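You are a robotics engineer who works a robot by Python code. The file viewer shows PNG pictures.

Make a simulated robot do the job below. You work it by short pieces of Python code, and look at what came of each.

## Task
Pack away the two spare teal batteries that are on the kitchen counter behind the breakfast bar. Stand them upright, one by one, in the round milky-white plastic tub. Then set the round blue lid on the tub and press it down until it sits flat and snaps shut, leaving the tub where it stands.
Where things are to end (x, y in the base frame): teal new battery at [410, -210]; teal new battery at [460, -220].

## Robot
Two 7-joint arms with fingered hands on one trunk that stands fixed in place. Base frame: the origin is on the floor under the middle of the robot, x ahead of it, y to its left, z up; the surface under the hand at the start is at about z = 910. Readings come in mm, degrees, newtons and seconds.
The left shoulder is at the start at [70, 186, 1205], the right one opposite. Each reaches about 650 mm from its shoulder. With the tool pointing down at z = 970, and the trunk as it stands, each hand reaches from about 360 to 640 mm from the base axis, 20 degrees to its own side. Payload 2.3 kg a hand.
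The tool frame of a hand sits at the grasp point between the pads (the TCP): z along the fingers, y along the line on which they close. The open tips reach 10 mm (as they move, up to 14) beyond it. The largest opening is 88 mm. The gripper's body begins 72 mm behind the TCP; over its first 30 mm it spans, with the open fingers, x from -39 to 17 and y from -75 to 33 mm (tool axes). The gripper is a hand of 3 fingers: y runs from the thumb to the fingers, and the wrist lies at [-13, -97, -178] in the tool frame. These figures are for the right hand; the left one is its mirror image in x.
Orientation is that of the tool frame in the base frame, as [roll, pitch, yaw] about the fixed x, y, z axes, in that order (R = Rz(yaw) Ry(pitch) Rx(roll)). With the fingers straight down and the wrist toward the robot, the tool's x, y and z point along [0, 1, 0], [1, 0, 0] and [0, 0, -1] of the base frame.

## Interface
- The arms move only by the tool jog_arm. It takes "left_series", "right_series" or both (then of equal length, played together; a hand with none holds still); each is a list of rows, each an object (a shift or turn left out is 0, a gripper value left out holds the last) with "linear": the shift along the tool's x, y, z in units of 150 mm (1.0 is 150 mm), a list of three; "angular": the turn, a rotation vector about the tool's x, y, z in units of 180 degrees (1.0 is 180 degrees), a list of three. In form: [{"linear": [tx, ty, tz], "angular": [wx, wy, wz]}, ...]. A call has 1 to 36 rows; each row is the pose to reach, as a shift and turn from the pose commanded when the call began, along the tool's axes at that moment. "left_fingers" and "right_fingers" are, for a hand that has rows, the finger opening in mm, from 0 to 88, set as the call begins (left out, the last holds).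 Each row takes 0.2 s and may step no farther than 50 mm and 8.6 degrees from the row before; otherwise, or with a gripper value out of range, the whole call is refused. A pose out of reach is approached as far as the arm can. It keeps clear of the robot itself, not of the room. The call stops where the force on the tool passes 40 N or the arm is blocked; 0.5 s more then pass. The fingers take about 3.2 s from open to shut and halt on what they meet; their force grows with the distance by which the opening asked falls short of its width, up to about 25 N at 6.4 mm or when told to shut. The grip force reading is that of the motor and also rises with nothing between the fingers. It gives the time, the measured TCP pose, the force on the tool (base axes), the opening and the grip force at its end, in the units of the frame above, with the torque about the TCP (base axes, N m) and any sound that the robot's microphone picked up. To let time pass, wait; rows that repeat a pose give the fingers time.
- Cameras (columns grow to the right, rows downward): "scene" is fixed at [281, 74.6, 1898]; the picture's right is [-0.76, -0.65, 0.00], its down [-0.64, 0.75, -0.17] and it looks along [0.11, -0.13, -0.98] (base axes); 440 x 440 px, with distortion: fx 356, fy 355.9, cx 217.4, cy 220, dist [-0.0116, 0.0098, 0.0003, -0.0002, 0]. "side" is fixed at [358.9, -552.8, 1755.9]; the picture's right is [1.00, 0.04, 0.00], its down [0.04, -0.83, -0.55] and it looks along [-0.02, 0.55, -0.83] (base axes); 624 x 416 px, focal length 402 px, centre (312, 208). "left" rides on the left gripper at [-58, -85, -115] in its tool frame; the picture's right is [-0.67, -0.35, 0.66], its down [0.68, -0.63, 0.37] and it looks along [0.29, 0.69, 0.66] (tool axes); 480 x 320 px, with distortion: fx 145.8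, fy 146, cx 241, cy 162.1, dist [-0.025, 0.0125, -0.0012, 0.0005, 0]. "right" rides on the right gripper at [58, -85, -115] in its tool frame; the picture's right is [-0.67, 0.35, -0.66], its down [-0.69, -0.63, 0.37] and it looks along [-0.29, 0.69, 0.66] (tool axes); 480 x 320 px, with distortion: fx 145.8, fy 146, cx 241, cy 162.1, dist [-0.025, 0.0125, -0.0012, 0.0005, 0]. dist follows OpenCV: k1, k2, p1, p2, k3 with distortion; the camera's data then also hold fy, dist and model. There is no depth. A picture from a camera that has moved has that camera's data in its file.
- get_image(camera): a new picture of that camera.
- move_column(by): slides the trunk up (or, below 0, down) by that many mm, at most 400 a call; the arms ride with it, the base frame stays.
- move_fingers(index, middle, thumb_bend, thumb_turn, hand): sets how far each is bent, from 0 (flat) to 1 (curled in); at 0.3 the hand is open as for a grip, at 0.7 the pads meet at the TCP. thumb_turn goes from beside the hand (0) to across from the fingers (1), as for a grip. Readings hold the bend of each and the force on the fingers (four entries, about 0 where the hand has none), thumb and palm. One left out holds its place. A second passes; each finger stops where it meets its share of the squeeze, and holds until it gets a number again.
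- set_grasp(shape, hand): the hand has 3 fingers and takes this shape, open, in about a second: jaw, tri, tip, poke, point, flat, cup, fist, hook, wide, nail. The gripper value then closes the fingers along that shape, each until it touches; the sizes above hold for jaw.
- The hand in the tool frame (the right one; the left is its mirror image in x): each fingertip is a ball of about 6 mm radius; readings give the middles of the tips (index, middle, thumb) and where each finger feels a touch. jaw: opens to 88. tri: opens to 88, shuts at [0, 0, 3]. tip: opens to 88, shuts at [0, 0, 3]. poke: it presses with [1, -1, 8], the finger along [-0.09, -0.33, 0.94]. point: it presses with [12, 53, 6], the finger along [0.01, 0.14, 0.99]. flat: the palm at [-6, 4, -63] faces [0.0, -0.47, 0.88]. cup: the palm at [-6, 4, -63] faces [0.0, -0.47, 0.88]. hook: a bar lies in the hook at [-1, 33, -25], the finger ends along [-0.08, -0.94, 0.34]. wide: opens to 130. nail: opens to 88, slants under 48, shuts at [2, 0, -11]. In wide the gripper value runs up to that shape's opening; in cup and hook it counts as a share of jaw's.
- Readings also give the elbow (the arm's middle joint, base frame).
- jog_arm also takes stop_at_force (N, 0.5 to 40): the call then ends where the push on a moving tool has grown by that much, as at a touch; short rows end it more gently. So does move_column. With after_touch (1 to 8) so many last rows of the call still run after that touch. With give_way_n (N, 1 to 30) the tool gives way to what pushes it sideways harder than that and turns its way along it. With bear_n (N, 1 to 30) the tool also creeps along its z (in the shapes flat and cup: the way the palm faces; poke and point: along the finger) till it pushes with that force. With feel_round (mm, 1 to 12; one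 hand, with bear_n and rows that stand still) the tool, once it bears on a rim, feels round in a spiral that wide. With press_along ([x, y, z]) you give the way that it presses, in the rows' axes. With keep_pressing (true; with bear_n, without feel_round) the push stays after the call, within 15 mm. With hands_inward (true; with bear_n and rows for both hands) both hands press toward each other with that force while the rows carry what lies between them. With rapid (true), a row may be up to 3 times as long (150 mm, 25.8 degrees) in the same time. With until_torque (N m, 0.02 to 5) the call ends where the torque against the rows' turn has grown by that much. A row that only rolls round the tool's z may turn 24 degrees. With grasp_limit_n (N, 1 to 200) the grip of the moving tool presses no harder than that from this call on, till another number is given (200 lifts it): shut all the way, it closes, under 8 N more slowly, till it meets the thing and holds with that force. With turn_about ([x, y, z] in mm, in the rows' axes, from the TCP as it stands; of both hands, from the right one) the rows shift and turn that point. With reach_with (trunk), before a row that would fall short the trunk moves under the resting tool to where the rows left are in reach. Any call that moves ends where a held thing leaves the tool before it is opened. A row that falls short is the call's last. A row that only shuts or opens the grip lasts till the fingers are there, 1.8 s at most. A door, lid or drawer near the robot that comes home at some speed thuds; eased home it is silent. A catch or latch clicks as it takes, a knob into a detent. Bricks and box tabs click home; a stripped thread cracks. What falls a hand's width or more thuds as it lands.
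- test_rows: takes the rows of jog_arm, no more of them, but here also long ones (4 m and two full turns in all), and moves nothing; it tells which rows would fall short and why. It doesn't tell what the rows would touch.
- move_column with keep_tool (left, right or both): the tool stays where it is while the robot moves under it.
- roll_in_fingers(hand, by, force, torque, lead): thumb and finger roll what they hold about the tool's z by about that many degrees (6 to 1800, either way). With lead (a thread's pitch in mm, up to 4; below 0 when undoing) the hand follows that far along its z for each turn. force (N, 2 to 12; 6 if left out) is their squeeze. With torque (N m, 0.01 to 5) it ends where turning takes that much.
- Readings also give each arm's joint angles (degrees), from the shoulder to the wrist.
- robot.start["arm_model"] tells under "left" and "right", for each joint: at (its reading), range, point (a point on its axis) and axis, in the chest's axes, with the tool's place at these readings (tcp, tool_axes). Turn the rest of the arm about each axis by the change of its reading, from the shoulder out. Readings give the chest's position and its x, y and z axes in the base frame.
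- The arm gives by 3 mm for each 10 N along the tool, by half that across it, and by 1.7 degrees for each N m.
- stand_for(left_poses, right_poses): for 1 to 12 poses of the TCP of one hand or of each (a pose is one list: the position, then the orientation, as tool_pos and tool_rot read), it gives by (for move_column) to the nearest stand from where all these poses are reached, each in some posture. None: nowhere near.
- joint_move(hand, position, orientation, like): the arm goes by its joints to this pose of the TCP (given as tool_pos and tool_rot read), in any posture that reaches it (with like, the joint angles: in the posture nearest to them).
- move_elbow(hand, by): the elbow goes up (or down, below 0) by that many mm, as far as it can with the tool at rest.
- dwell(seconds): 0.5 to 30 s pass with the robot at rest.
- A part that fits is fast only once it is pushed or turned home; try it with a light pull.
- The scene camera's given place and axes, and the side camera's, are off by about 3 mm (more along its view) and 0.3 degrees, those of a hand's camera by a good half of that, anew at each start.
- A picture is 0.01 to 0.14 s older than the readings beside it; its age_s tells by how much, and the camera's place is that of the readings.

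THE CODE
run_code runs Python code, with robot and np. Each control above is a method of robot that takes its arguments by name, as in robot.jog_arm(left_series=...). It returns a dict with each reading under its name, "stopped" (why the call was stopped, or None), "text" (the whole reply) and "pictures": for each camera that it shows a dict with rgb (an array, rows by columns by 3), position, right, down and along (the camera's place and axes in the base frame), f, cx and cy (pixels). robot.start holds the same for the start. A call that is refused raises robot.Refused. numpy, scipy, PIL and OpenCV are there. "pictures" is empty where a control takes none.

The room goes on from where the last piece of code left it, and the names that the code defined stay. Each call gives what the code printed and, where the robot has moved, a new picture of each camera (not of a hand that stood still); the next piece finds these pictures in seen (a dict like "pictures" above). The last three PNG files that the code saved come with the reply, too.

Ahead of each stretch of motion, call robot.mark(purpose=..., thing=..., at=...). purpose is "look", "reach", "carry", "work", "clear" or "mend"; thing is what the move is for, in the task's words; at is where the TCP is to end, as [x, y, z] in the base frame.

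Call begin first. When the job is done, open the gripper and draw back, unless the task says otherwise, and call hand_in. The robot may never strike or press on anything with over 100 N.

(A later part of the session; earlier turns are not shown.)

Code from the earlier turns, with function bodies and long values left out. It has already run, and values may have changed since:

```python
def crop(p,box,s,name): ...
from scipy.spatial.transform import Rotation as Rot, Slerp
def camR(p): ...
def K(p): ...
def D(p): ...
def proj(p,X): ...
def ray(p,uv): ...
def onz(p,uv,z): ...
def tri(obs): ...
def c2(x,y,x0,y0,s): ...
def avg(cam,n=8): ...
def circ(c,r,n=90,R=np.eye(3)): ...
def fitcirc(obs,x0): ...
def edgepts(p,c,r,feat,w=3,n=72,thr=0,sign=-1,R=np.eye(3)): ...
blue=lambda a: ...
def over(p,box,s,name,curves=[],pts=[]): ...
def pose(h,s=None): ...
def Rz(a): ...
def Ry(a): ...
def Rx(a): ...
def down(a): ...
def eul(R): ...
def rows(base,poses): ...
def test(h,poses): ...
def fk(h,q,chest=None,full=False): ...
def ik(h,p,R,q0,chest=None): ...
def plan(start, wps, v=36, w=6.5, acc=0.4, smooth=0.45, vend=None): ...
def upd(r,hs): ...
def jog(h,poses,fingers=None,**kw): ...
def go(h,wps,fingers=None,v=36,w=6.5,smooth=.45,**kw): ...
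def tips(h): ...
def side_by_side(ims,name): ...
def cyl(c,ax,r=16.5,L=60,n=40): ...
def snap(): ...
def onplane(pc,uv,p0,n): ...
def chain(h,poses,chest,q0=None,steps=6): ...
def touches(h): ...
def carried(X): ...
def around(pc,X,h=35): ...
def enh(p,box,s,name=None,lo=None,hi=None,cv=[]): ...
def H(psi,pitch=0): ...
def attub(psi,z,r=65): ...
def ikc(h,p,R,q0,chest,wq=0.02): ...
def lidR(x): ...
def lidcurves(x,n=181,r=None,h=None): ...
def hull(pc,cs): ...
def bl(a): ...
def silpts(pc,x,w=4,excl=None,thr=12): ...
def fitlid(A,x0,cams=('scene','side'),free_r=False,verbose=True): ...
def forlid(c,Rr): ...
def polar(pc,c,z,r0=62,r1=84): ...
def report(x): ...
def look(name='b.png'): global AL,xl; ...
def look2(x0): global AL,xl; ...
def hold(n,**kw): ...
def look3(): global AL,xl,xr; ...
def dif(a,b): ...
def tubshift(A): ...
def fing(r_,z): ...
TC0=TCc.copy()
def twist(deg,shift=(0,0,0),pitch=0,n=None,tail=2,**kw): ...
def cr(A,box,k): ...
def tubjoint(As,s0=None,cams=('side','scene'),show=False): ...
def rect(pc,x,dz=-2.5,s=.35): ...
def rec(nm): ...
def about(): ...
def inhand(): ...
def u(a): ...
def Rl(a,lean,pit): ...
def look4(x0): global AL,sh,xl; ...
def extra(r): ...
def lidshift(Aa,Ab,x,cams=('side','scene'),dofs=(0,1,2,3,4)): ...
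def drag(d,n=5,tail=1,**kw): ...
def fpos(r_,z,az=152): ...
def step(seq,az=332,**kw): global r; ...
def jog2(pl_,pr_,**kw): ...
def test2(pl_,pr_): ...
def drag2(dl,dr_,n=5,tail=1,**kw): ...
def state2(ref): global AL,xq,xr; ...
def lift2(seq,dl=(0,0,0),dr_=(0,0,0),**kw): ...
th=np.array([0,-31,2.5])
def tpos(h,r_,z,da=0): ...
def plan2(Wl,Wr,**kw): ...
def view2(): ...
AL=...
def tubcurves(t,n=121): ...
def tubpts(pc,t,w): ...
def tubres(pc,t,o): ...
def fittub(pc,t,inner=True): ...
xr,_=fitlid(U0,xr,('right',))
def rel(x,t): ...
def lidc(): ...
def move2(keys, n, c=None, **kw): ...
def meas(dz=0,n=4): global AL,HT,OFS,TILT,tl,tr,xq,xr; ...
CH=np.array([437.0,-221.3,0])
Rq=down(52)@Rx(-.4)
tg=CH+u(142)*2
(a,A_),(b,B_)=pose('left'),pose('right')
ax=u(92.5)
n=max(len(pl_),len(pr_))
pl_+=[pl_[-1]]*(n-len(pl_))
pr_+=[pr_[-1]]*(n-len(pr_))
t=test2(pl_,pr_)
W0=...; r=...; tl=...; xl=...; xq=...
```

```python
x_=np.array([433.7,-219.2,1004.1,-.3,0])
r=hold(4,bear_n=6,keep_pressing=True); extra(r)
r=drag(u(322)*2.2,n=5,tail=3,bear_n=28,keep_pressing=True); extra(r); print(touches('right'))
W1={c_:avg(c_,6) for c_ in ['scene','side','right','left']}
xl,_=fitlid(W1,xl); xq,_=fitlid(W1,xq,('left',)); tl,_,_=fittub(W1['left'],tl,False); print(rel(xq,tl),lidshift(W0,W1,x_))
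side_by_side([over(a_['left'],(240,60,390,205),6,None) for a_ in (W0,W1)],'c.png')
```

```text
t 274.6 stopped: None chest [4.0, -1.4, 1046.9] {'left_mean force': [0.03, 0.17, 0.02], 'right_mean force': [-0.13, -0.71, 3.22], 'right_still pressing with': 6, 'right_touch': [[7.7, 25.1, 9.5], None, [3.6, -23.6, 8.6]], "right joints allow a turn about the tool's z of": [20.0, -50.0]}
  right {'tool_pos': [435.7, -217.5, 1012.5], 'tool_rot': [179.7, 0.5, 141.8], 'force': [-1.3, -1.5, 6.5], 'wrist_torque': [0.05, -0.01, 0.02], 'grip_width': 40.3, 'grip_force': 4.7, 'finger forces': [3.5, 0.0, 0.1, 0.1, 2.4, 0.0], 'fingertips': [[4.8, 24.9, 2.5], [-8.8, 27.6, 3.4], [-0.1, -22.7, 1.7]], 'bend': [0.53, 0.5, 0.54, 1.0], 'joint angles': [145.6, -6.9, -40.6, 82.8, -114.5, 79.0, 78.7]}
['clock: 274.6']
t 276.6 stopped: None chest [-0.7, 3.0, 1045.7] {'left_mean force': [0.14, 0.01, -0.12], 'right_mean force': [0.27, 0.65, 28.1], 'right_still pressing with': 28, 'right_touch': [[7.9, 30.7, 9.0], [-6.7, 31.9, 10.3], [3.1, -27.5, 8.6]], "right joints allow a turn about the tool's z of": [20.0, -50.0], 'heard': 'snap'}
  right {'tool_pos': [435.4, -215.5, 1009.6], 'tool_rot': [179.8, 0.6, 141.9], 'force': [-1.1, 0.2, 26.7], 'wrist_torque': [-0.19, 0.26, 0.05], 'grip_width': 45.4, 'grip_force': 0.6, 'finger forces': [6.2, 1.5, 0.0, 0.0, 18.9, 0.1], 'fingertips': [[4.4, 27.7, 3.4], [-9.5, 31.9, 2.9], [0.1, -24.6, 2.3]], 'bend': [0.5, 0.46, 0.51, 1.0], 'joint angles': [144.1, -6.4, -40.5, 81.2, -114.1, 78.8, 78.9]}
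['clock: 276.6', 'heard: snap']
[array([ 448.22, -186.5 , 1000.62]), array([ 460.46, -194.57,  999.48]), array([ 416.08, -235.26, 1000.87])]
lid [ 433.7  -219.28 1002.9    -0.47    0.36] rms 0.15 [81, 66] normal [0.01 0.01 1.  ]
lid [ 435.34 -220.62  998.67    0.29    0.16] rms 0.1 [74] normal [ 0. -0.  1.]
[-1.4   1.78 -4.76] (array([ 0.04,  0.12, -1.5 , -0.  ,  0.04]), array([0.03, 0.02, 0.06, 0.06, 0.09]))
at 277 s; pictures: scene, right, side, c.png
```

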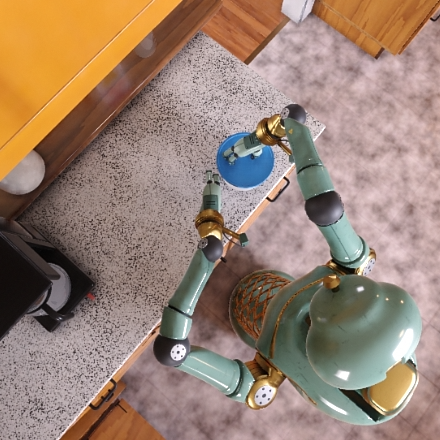

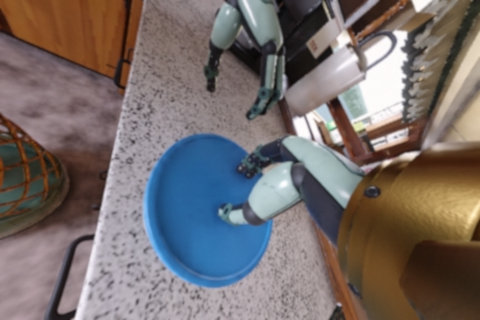

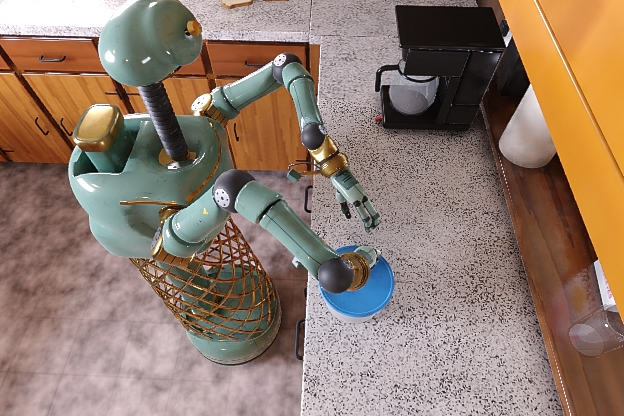

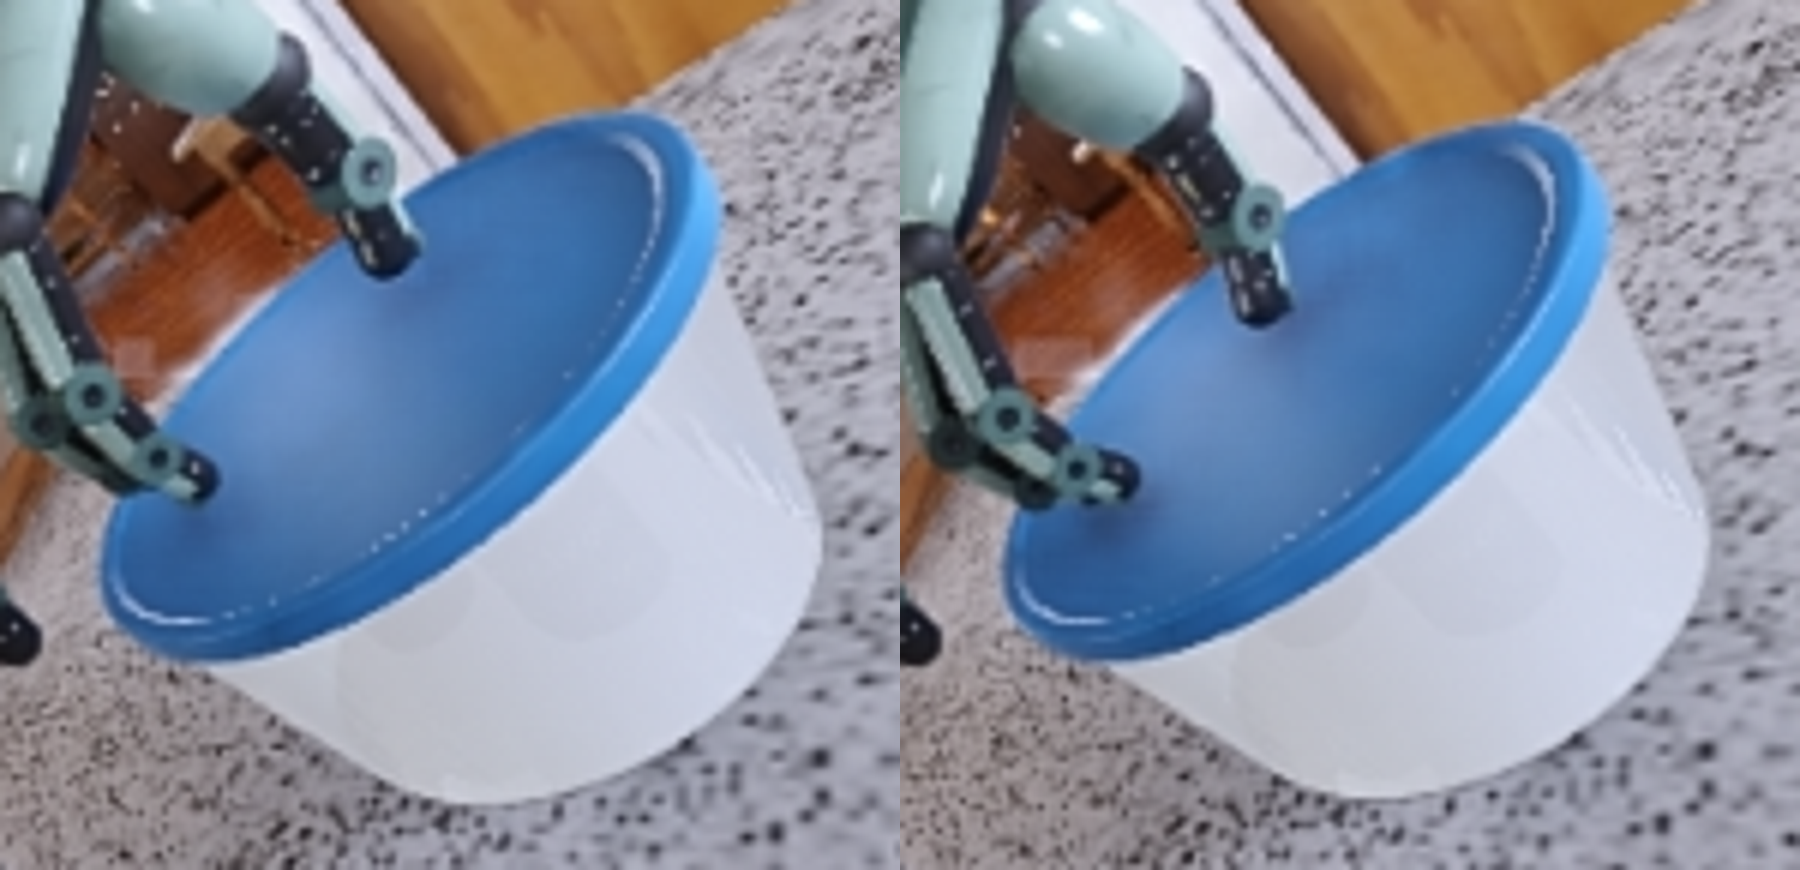

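```python
gl=np.array([451.5,-159.6,1009.7]); gr=np.array([454.3,-279.4,1009.8])
GL=Rot.from_euler('xyz',[156.4,-.3,43.1],degrees=True).as_matrix(); GR=Rot.from_euler('xyz',[158.3,1.8,141.6],degrees=True).as_matrix()
robot.mark(purpose='reach',thing='round blue lid',at=gr.round().tolist())
p,R=pose('right')
r=jog('right',[(p-u(322)*2.2*min(1,z/11)+[0,0,z],R) for z in (3,8,14,20)],fingers=54); extra(r)
pl_,pr_=plan2([(gl+ax*20+[0,0,1],GL),(gl+ax*8,GL)],[(gr-ax*11+[0,0,19],GR),(gr-ax*8,GR)],v=11,w=4.5,smooth=.3)
t=test2(pl_,pr_); print(t,len(pl_)); print(np.array([p_+R_@th for p_,R_ in pr_]).round())
if t.startswith('every'):
    r=jog2(pl_,pr_); extra(r); meas(); print(tips('left')[2],tips('right')[2],xq,xr)
    for h,x in (('left',xq),('right',xr)):
        d=tips(h)[2]-x[:3]; print(h,np.hypot(*d[:2]).round(1),np.degrees(np.arctan2(d[1],d[0])).round(1),d[2].round(1))
```

```text
t 278.4 stopped: None chest [5.3, -1.2, 1046.2] {"right joints allow a turn about the tool's z of": [20.0, -50.0]}
  right {'tool_pos': [436.4, -217.4, 1018.8], 'tool_rot': [179.7, 0.3, 141.8], 'force': [-0.1, 0.0, -0.1], 'wrist_torque': [-0.04, -0.05, -0.01], 'grip_width': 53.6, 'grip_force': 0.0, 'finger forces': [0.0, 0.0, 0.0, 0.0, 0.1, 0.0], 'fingertips': [[3.9, 31.8, 2.9], [-8.4, 32.5, 2.4], [-0.1, -34.1, 2.3]], 'bend': [0.45, 0.45, 0.46, 0.99], 'joint angles': [146.3, -7.1, -41.1, 81.8, -114.7, 80.3, 79.9]}
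['clock: 278.4']
every row is in reach
left fingertips at the last pose, as now bent (base frame): [[469.0, -177.0, 1020.0], [479.0, -168.0, 1020.0], [431.0, -129.0, 994.0]]
right fingertips at the last pose, as now bent (base frame): [[471.0, -260.0, 1019.0], [482.0, -269.0, 1019.0], [437.0, -313.0, 995.0]] 11
[[ 418. -245. 1016.]
 [ 420. -251. 1016.]
 [ 423. -262. 1016.]
 [ 425. -272. 1016.]
 [ 428. -282. 1015.]
 [ 431. -291. 1015.]
 [ 434. -301. 1015.]
 [ 437. -310. 1014.]
 [ 438. -311. 1006.]
 [ 438. -310.  999.]
 [ 438. -310.  996.]]
t 281.4 stopped: None chest [5.4, -2.6, 1045.8] {"left joints allow a turn about the tool's z of": [10.0, -60.0], "right joints allow a turn about the tool's z of": [80.0, -30.0]}
  left {'tool_pos': [453.5, -150.6, 1010.5], 'tool_rot': [156.2, 0.0, 43.2], 'force': [0.7, 0.4, 1.0], 'wrist_torque': [-0.02, 0.0, 0.01], 'grip_width': 52.3, 'grip_force': 0.1, 'finger forces': [0.0, 0.0, 0.0, 0.0, 0.0, 0.0], 'fingertips': [[-4.2, 33.0, 3.6], [8.7, 32.9, 3.1], [-0.5, -34.2, 2.1]], 'bend': [0.46, 0.46, 0.48, 0.99], 'joint angles': [117.2, 3.7, 78.4, 84.6, 70.6, 36.3, -123.4]}
  right {'tool_pos': [455.3, -288.9, 1010.6], 'tool_rot': [158.2, 1.8, 141.8], 'force': [-0.3, -0.4, -0.9], 'wrist_torque': [-0.02, 0.01, -0.04], 'grip_width': 53.6, 'grip_force': 0.1, 'finger forces': [0.0, 0.0, 0.0, 0.0, 0.1, 0.0], 'fingertips': [[3.9, 31.8, 2.9], [-8.4, 32.5, 2.4], [-0.1, -34.1, 2.3]], 'bend': [0.45, 0.45, 0.46, 0.99], 'joint angles': [141.7, 17.5, -40.0, 73.2, -107.8, 84.5, 64.6]}
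['clock: 281.4', "left joints allow a turn about the tool's z of: [10.0, -60.0]"]
>>> offset [-0.21  0.  ] height [-5.47 -5.13] tilt [0.19 0.07] [-0.12 -0.09] dip 0.0 254 tub [ 437.53 -222.98  996.06] [ 438.09 -219.01  995.91]
[ 432.3  -128.75  994.78] [ 436.69 -313.46  995.81] [ 436.31 -221.89  999.86    0.19    0.07] [ 436.84 -220.24 1000.14   -0.12   -0.09]
left 93.2 92.5 -5.1
right 93.2 -90.1 -4.3
at 281 s; pictures: scene, right, left, side, c.png
```

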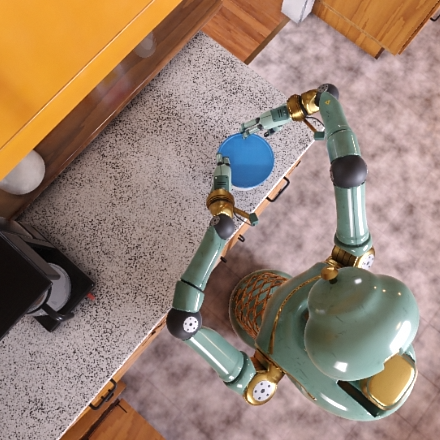

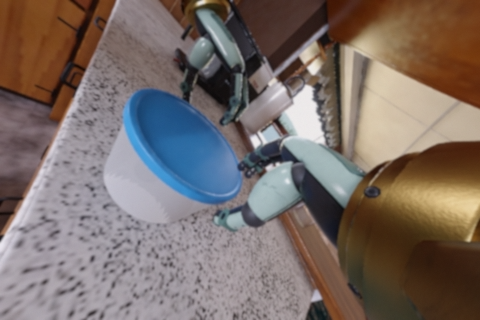

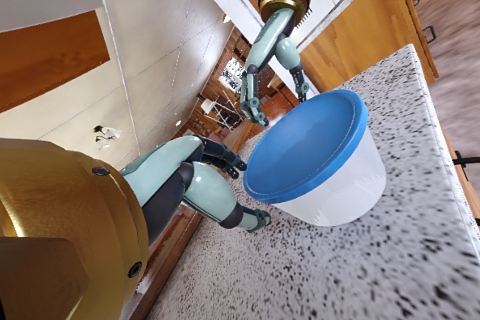

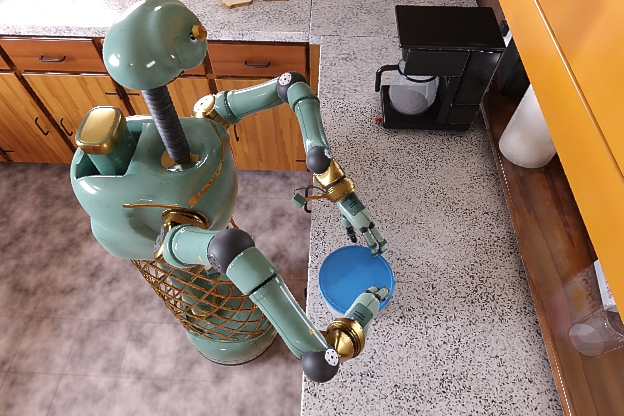

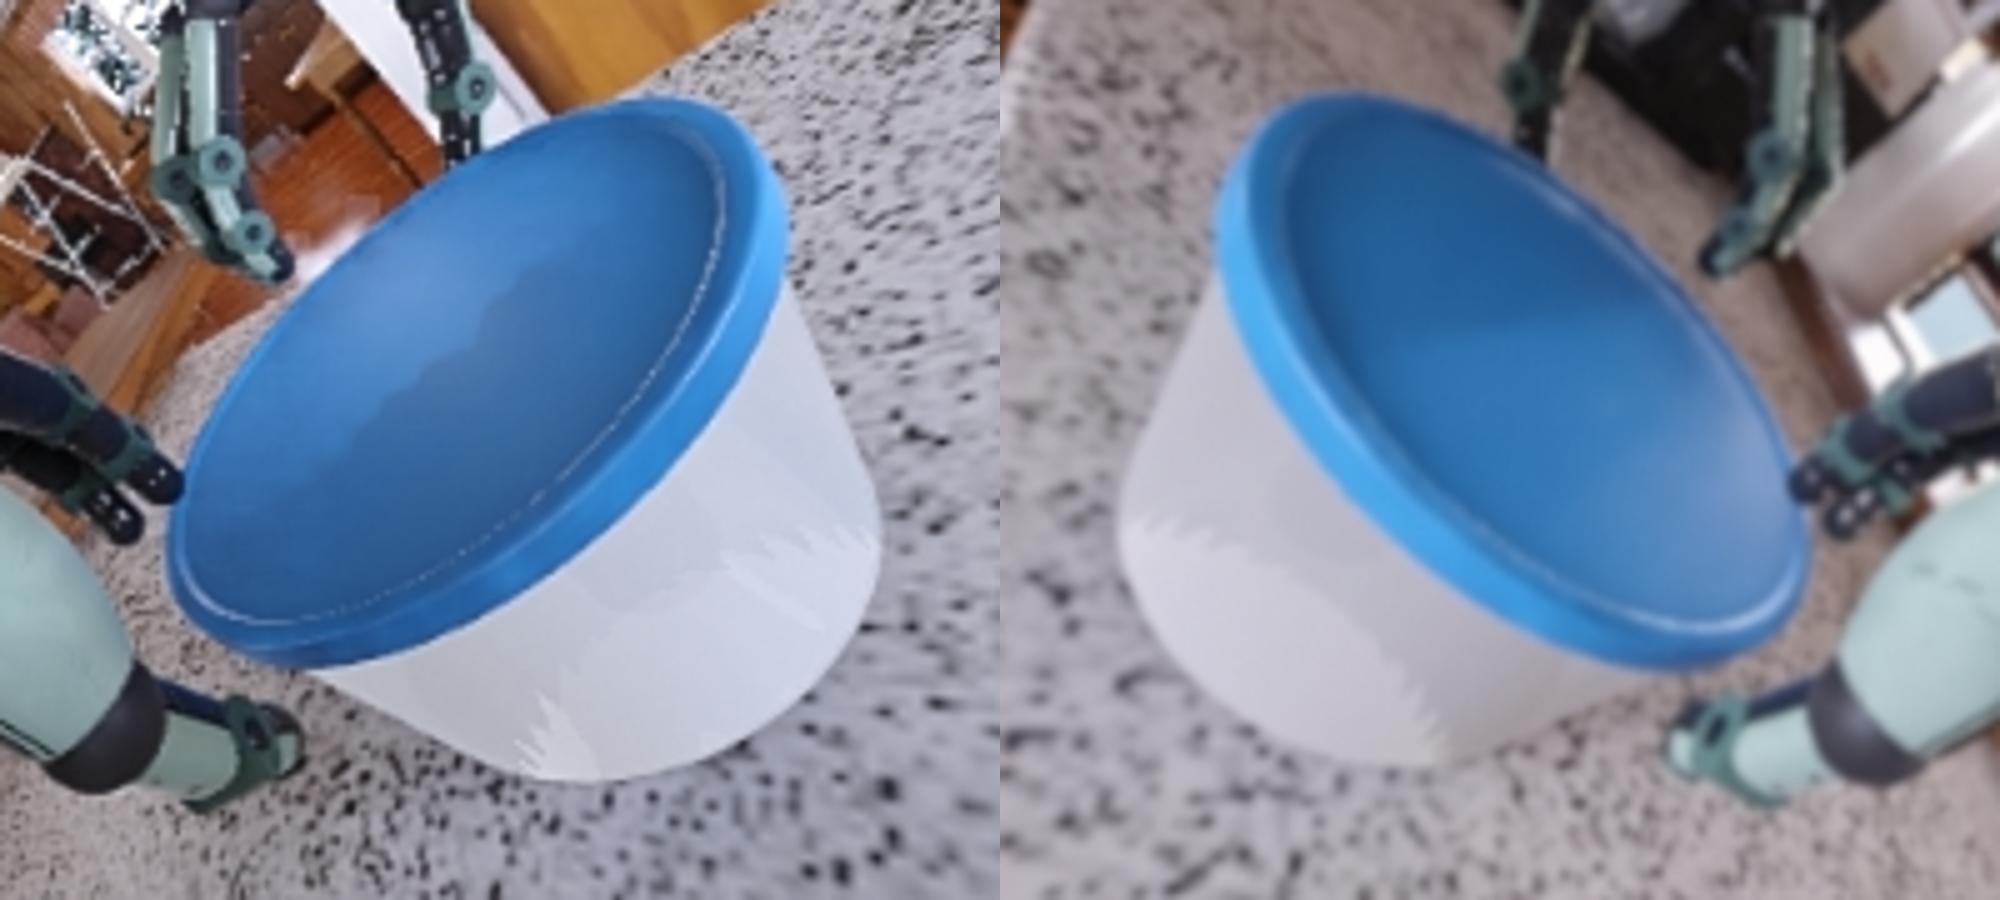

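```python
robot.mark(purpose='work',thing='round blue lid',at=[458,-278,1013])
(a,A_),(b,B_)=pose('left'),pose('right')
seq=[(2.5,0),(6,0),(8.5,0),(10.2,0),(11,0),(11,.8),(11,1.6),(11,2.2),(11,2.2),(11,2.2)]
r=jog2([(a-ax*d+[0,0,z+.8],A_) for d,z in seq],[(b+ax*d+[3*min(1,d/6),0,z],B_) for d,z in seq]); extra(r)
print(touches('left'),touches('right')); meas()
```

```text
t 283.9 stopped: None chest [5.3, -2.7, 1045.8] {'left_mean force': [-0.45, 2.39, -0.54], 'left_touch': [None, None, [-2.0, -31.2, 3.9]], 'right_mean force': [-0.34, -1.87, -0.49], 'right_touch': [None, None, [3.1, -31.9, 3.4]], "left joints allow a turn about the tool's z of": [10.0, -60.0], "right joints allow a turn about the tool's z of": [80.0, -30.0]}
  left {'tool_pos': [452.9, -162.1, 1012.4], 'tool_rot': [156.3, -0.2, 43.2], 'force': [0.0, 3.0, -0.2], 'wrist_torque': [0.05, 0.02, -0.05], 'grip_width': 54.0, 'grip_force': 0.0, 'finger forces': [0.0, 0.0, 0.1, 0.0, 2.8, 0.1], 'fingertips': [[-4.2, 33.0, 3.6], [8.7, 32.9, 3.1], [0.7, -34.1, 1.9]], 'bend': [0.46, 0.46, 0.45, 1.0], 'joint angles': [117.3, 0.9, 78.6, 81.4, 72.0, 36.5, -124.4]}
  right {'tool_pos': [457.6, -277.6, 1011.9], 'tool_rot': [158.3, 1.8, 141.9], 'force': [0.3, -1.1, -0.6], 'wrist_torque': [-0.03, -0.02, 0.04], 'grip_width': 55.6, 'grip_force': 0.0, 'finger forces': [0.1, 0.1, 0.0, 0.0, 2.3, 0.0], 'fingertips': [[3.9, 31.8, 2.9], [-8.4, 32.5, 2.4], [0.2, -34.3, 3.0]], 'bend': [0.45, 0.45, 0.44, 1.0], 'joint angles': [142.1, 15.6, -39.3, 74.9, -106.9, 83.3, 64.6]}
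['clock: 283.9', "left joints allow a turn about the tool's z of: [10.0, -60.0]"]
[None, None, array([ 433.  , -143.75,  996.28])] [None, None, array([ 438.02, -298.31,  996.86])]
>>> offset [-0.06  0.05] height [-5.43 -5.03] tilt [0.08 0.11] [-0.    0.08] dip 0.1 337 tub [ 436.58 -222.85  996.19] [ 438.08 -219.18  994.14]
at 284 s; pictures: scene, right, left, side, c.png
```

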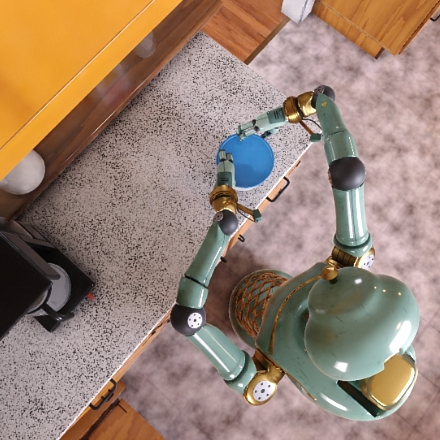

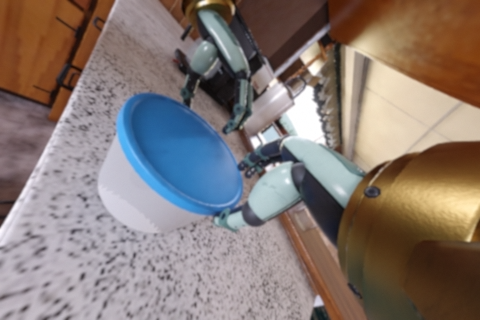

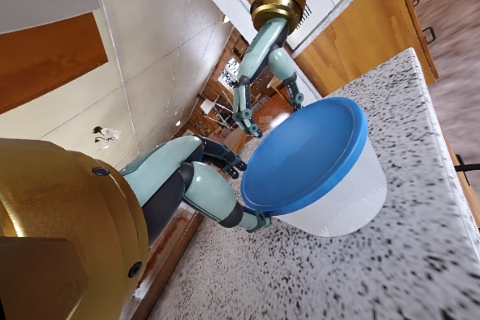

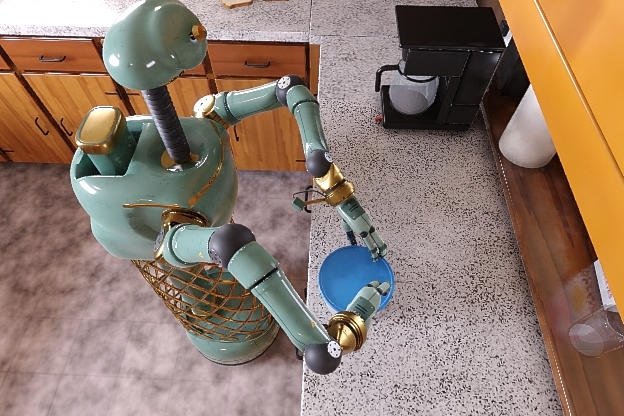

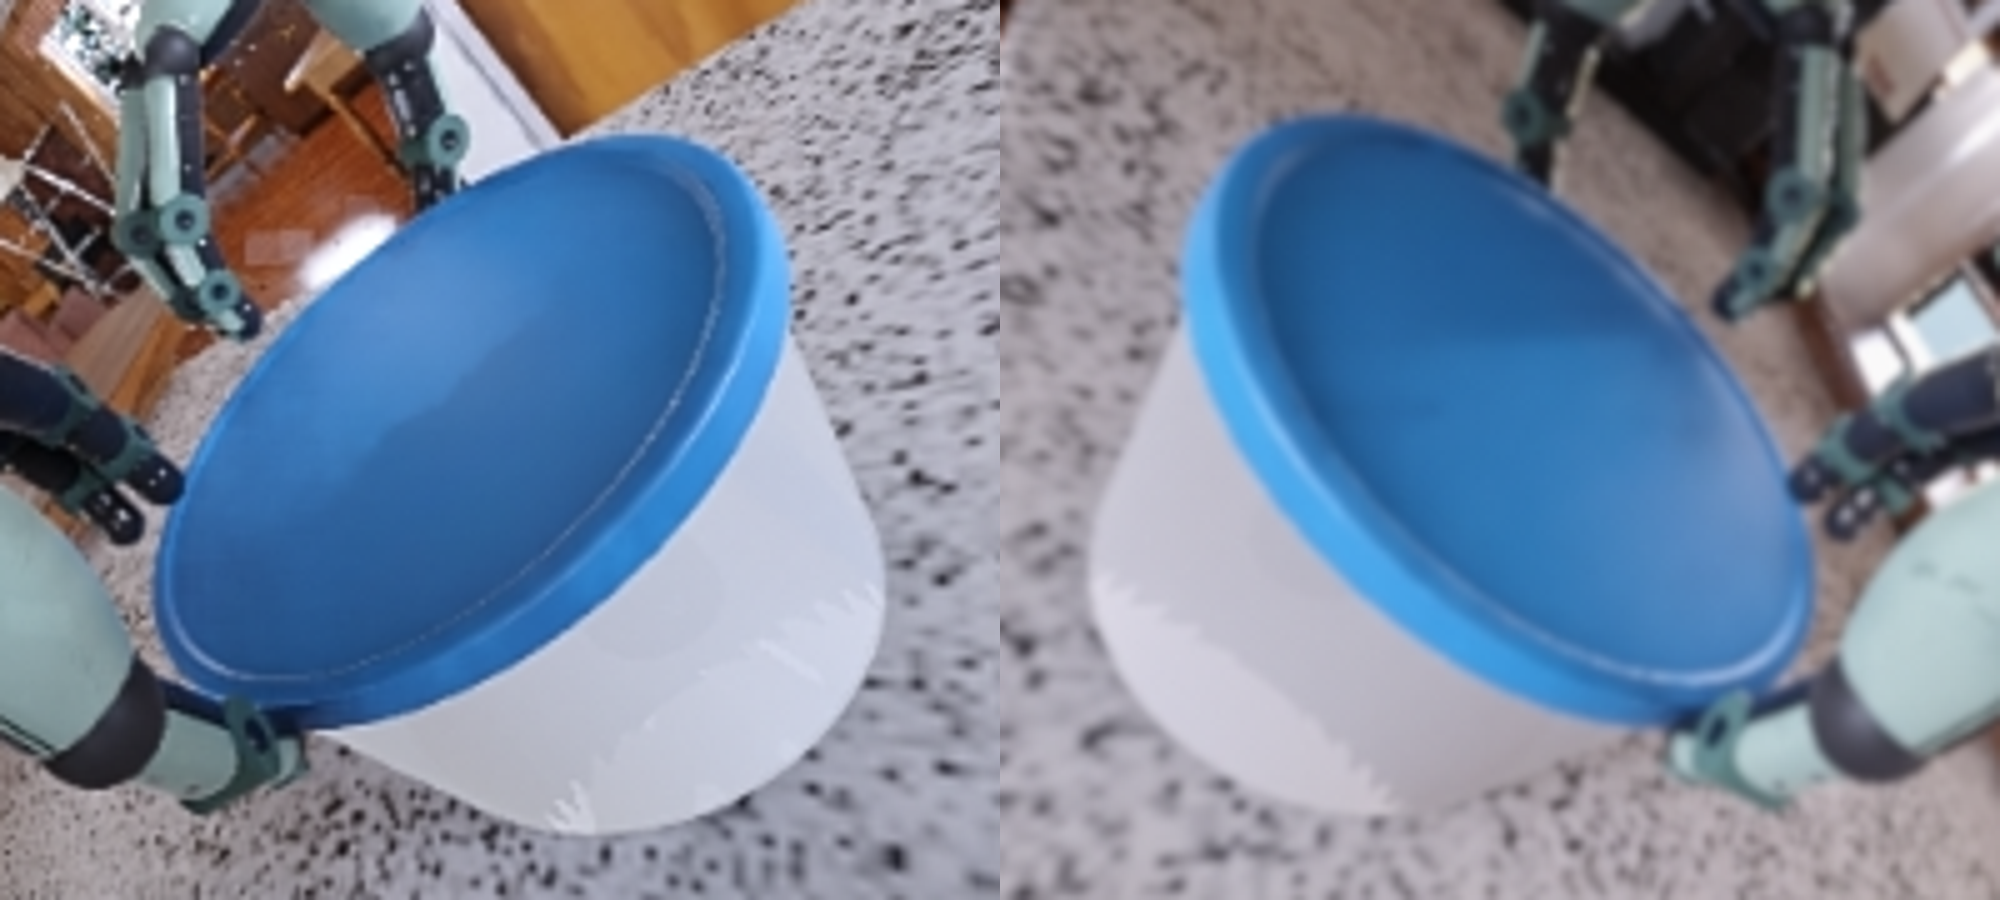

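```python
(a,A_),(b,B_)=pose('left'),pose('right')
el=np.array([415,-20,1085.]); er=np.array([385,-365,1085.])
robot.mark(purpose='clear',thing='round blue lid',at=er.tolist())
pl_=[(a+ax*2.5-[0,0,.5],A_),(a+ax*7,A_)]; pr_=[(b-ax*2.5-[0,0,.5],B_),(b-ax*7,B_)]
pl_+=plan(pl_[-1],[(a+ax*22+[0,0,10],A_),(el,A_)],v=27); pr_+=plan(pr_[-1],[(b-ax*20+[0,0,10],B_),(er,B_)],v=23)
n=max(len(pl_),len(pr_)); pl_+=[pl_[-1]]*(n-len(pl_)); pr_+=[pr_[-1]]*(n-len(pr_))
t=test2(pl_,pr_); print(t,n)
if t.startswith('every'):
    r=jog2(pl_,pr_,left_fingers=88,right_fingers=88); extra(r)
    Z={c_:avg(c_,8) for c_ in ['scene','side','right','left']}
    xl,_=fitlid(Z,xl); print('tub moved',xl[:2]-TC0[:2])
    st=robot.start['pictures']
    side_by_side([over(st['side'],(200,0,624,416),2,None),over(Z['side'],(200,0,624,416),2,None)],'a.png')
    side_by_side([over(st['scene'],(0,0,440,440),2,None),over(Z['scene'],(0,0,440,440),2,None)],'b.png')
    ims=[]
    for c_ in ('left','right'):
        q=dict(Z[c_]); uv=proj(q,[436,-221,935])[0].astype(int); m=np.median(q['rgb'][uv[1]-4:uv[1]+5,uv[0]-4:uv[0]+5],axis=(0,1))
        q['rgb']=128+6*(q['rgb']-m)
        ims.append(over(q,around(q,[436,-221,950],55),8,None,[circ([415,-221,911],16.5,16),circ([466,-220,911],16.5,16)]))
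    side_by_side(ims,'c.png')
```

```text
every row is in reach
left fingertips at the last pose, as now bent (base frame): [[431.0, -46.0, 1095.0], [442.0, -37.0, 1095.0], [392.0, 3.0, 1069.0]]
right fingertips at the last pose, as now bent (base frame): [[401.0, -337.0, 1093.0], [412.0, -345.0, 1094.0], [367.0, -389.0, 1069.0]] 10
t 286.4 stopped: None chest [3.8, -1.4, 1045.9] {"left joints allow a turn about the tool's z of": [10.0, -130.0], "right joints allow a turn about the tool's z of": [110.0, -10.0]}
  left {'tool_pos': [412.7, -19.2, 1083.6], 'tool_rot': [156.2, -0.2, 43.3], 'force': [-0.2, -0.8, 0.2], 'wrist_torque': [0.0, 0.0, 0.0], 'grip_width': 87.6, 'grip_force': 0.1, 'finger forces': [0.0, 0.0, 0.0, 0.1, 0.0, 0.1], 'fingertips': [[-4.4, 49.0, 1.8], [9.3, 49.6, 2.8], [-0.5, -51.1, 1.1]], 'bend': [0.3, 0.3, 0.3, 0.97], 'joint angles': [129.9, 35.8, 83.2, 107.4, 92.7, 42.8, -141.9]}
  right {'tool_pos': [384.9, -364.5, 1084.5], 'tool_rot': [158.0, 1.8, 141.7], 'force': [0.5, -0.5, -0.5], 'wrist_torque': [0.01, -0.02, 0.02], 'grip_width': 89.7, 'grip_force': 0.1, 'finger forces': [0.0, 0.1, 0.0, 0.0, 0.0, 0.0], 'fingertips': [[5.2, 48.5, 2.2], [-9.0, 50.4, 3.0], [0.2, -51.1, -0.2]], 'bend': [0.31, 0.3, 0.34, 0.97], 'joint angles': [151.1, 29.0, -52.3, 54.3, -116.1, 103.7, 74.7]}
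['clock: 286.4', "left joints allow a turn about the tool's z of: [10.0, -130.0]"]
lid [ 433.98 -219.45 1001.96    0.52    0.36] rms 0.17 [92, 85] normal [ 0.01 -0.01  1.  ]
tub moved [ 3.08 -5.75]
at 286 s; pictures: scene, right, left, side, a.png, b.png, c.png
```

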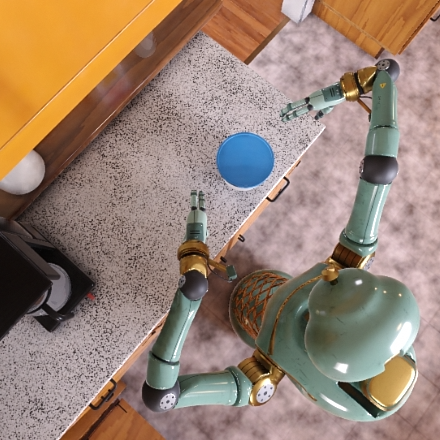

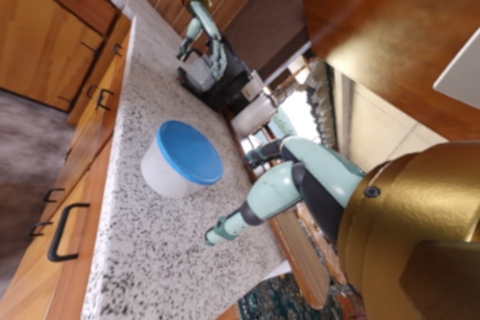

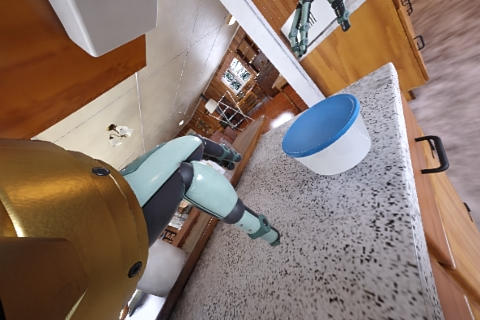

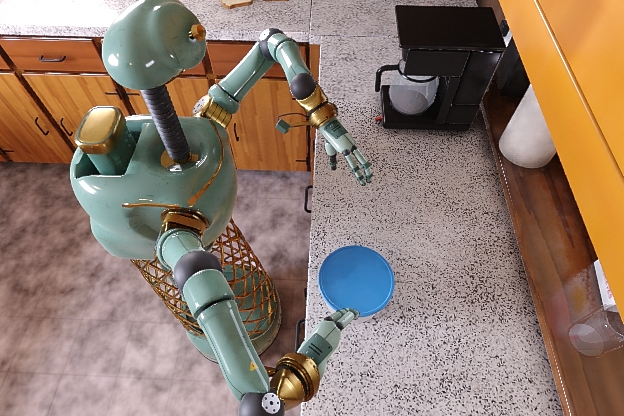

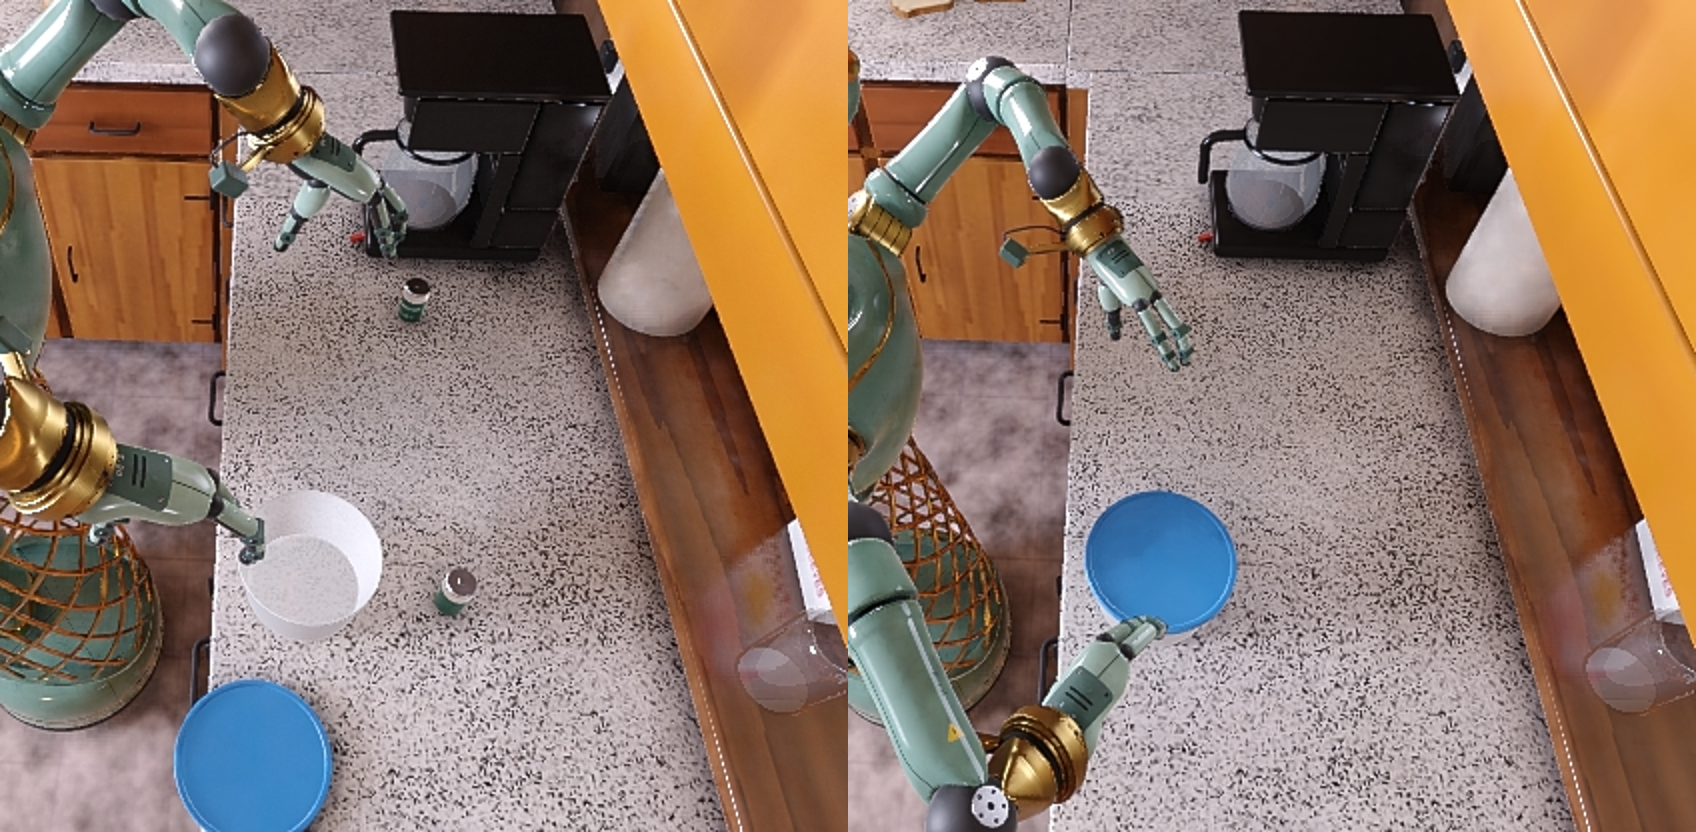

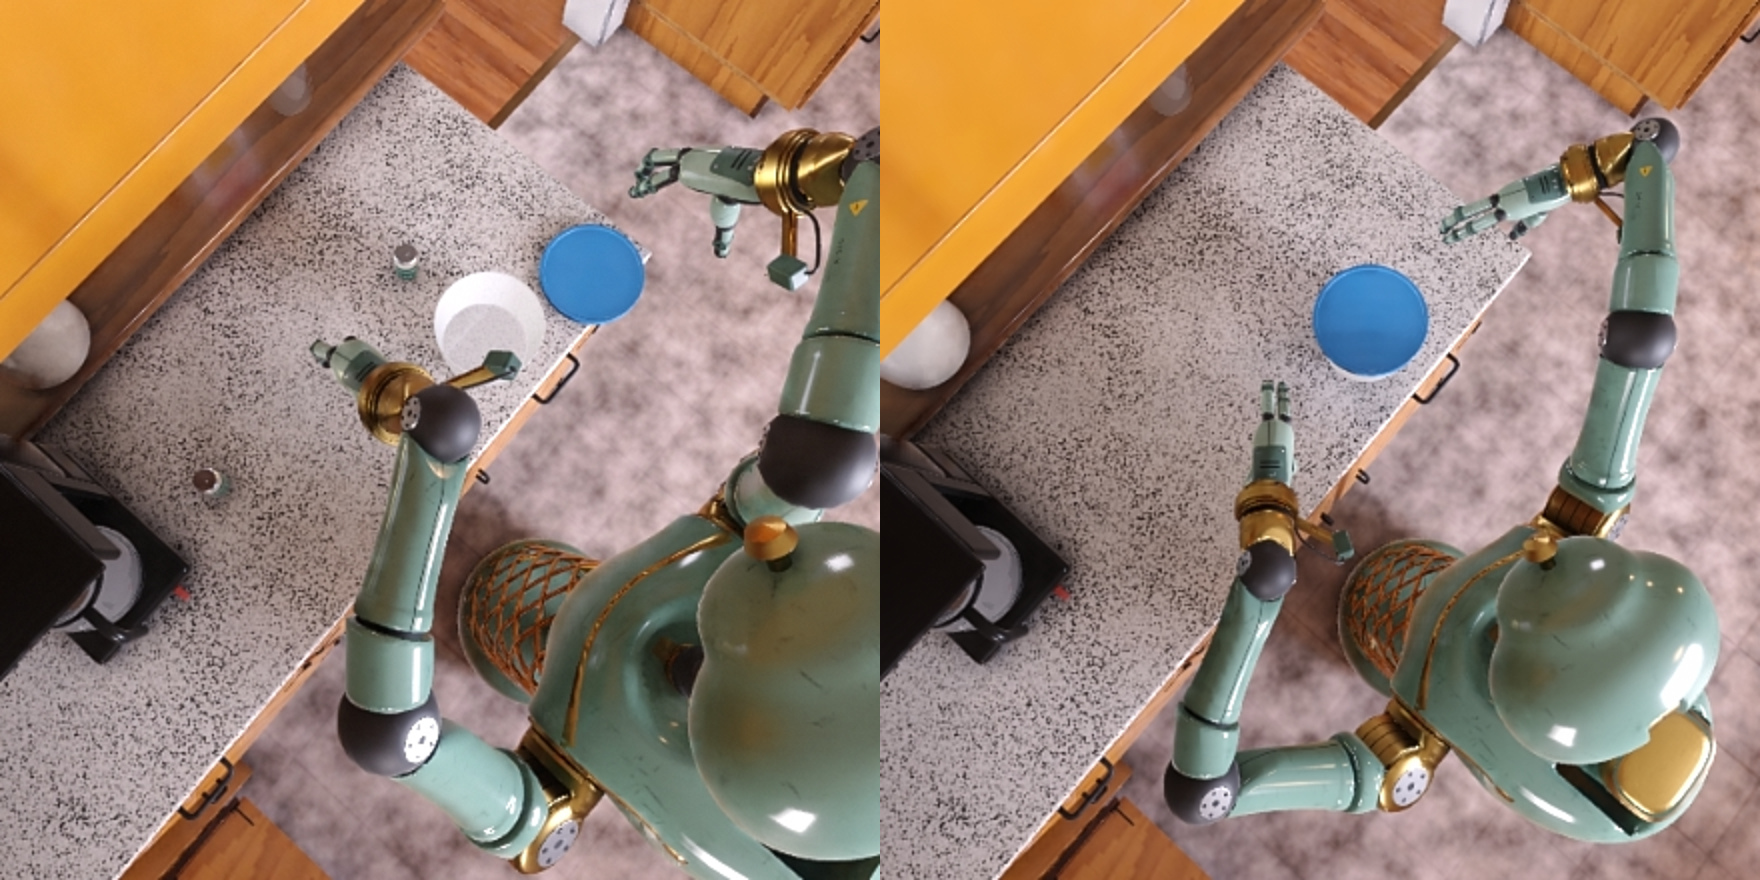

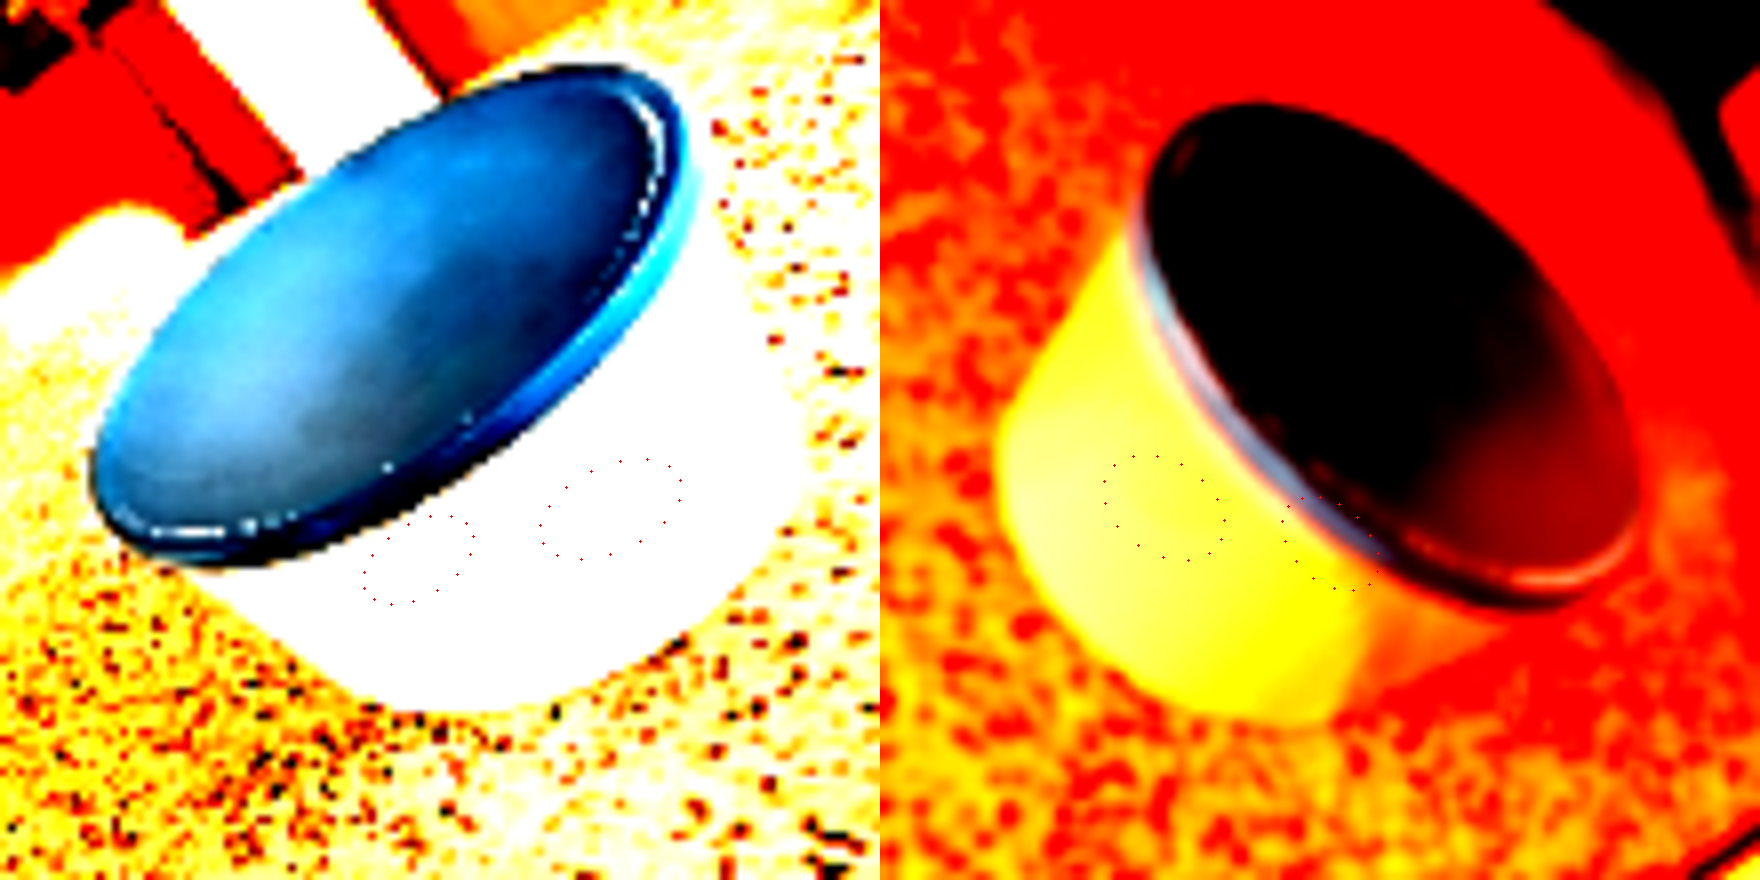

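```python
q=dict(Z['left']); uv=proj(q,[415,-221,911])[0].astype(int); m=np.median(q['rgb'][uv[1]-4:uv[1]+5,uv[0]-4:uv[0]+5],axis=(0,1))
q['rgb']=110+11*(q['rgb']-m); box=around(q,[436,-221,950],55)
side_by_side([over(q,box,8,None),over(q,box,8,None,[circ([415,-221,911],16.5,16),circ([466,-220,911],16.5,16)])],'c.png')
```

```text
at 286 s; pictures: c.png
```

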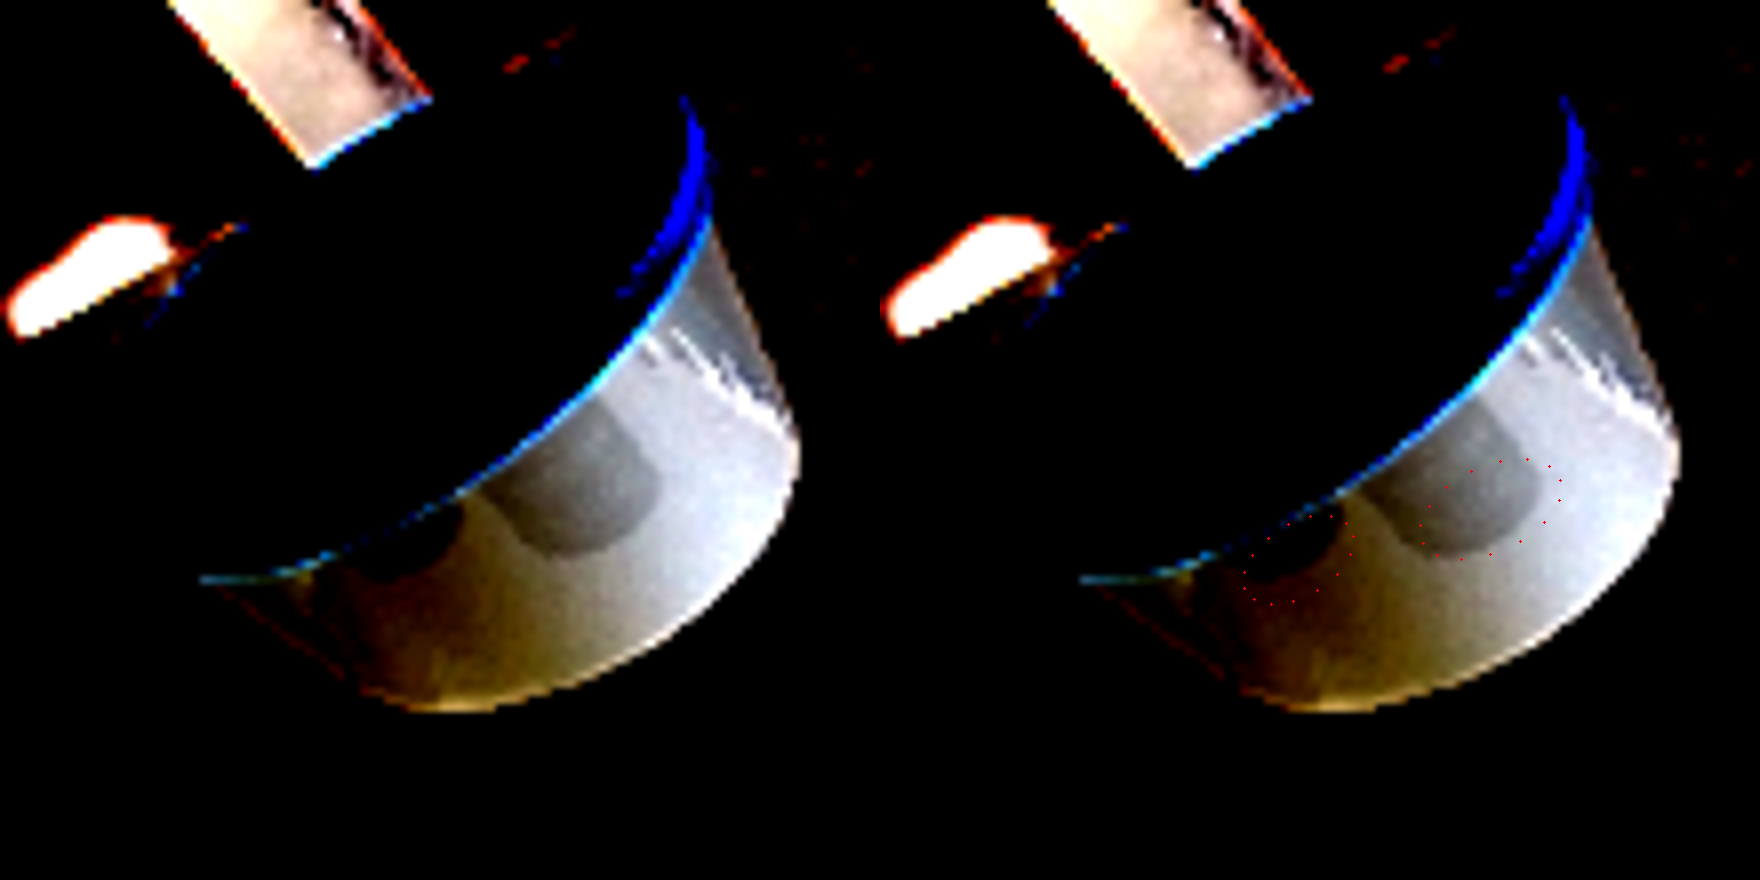

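Request:
hand_in()

```text
Handed in.
```

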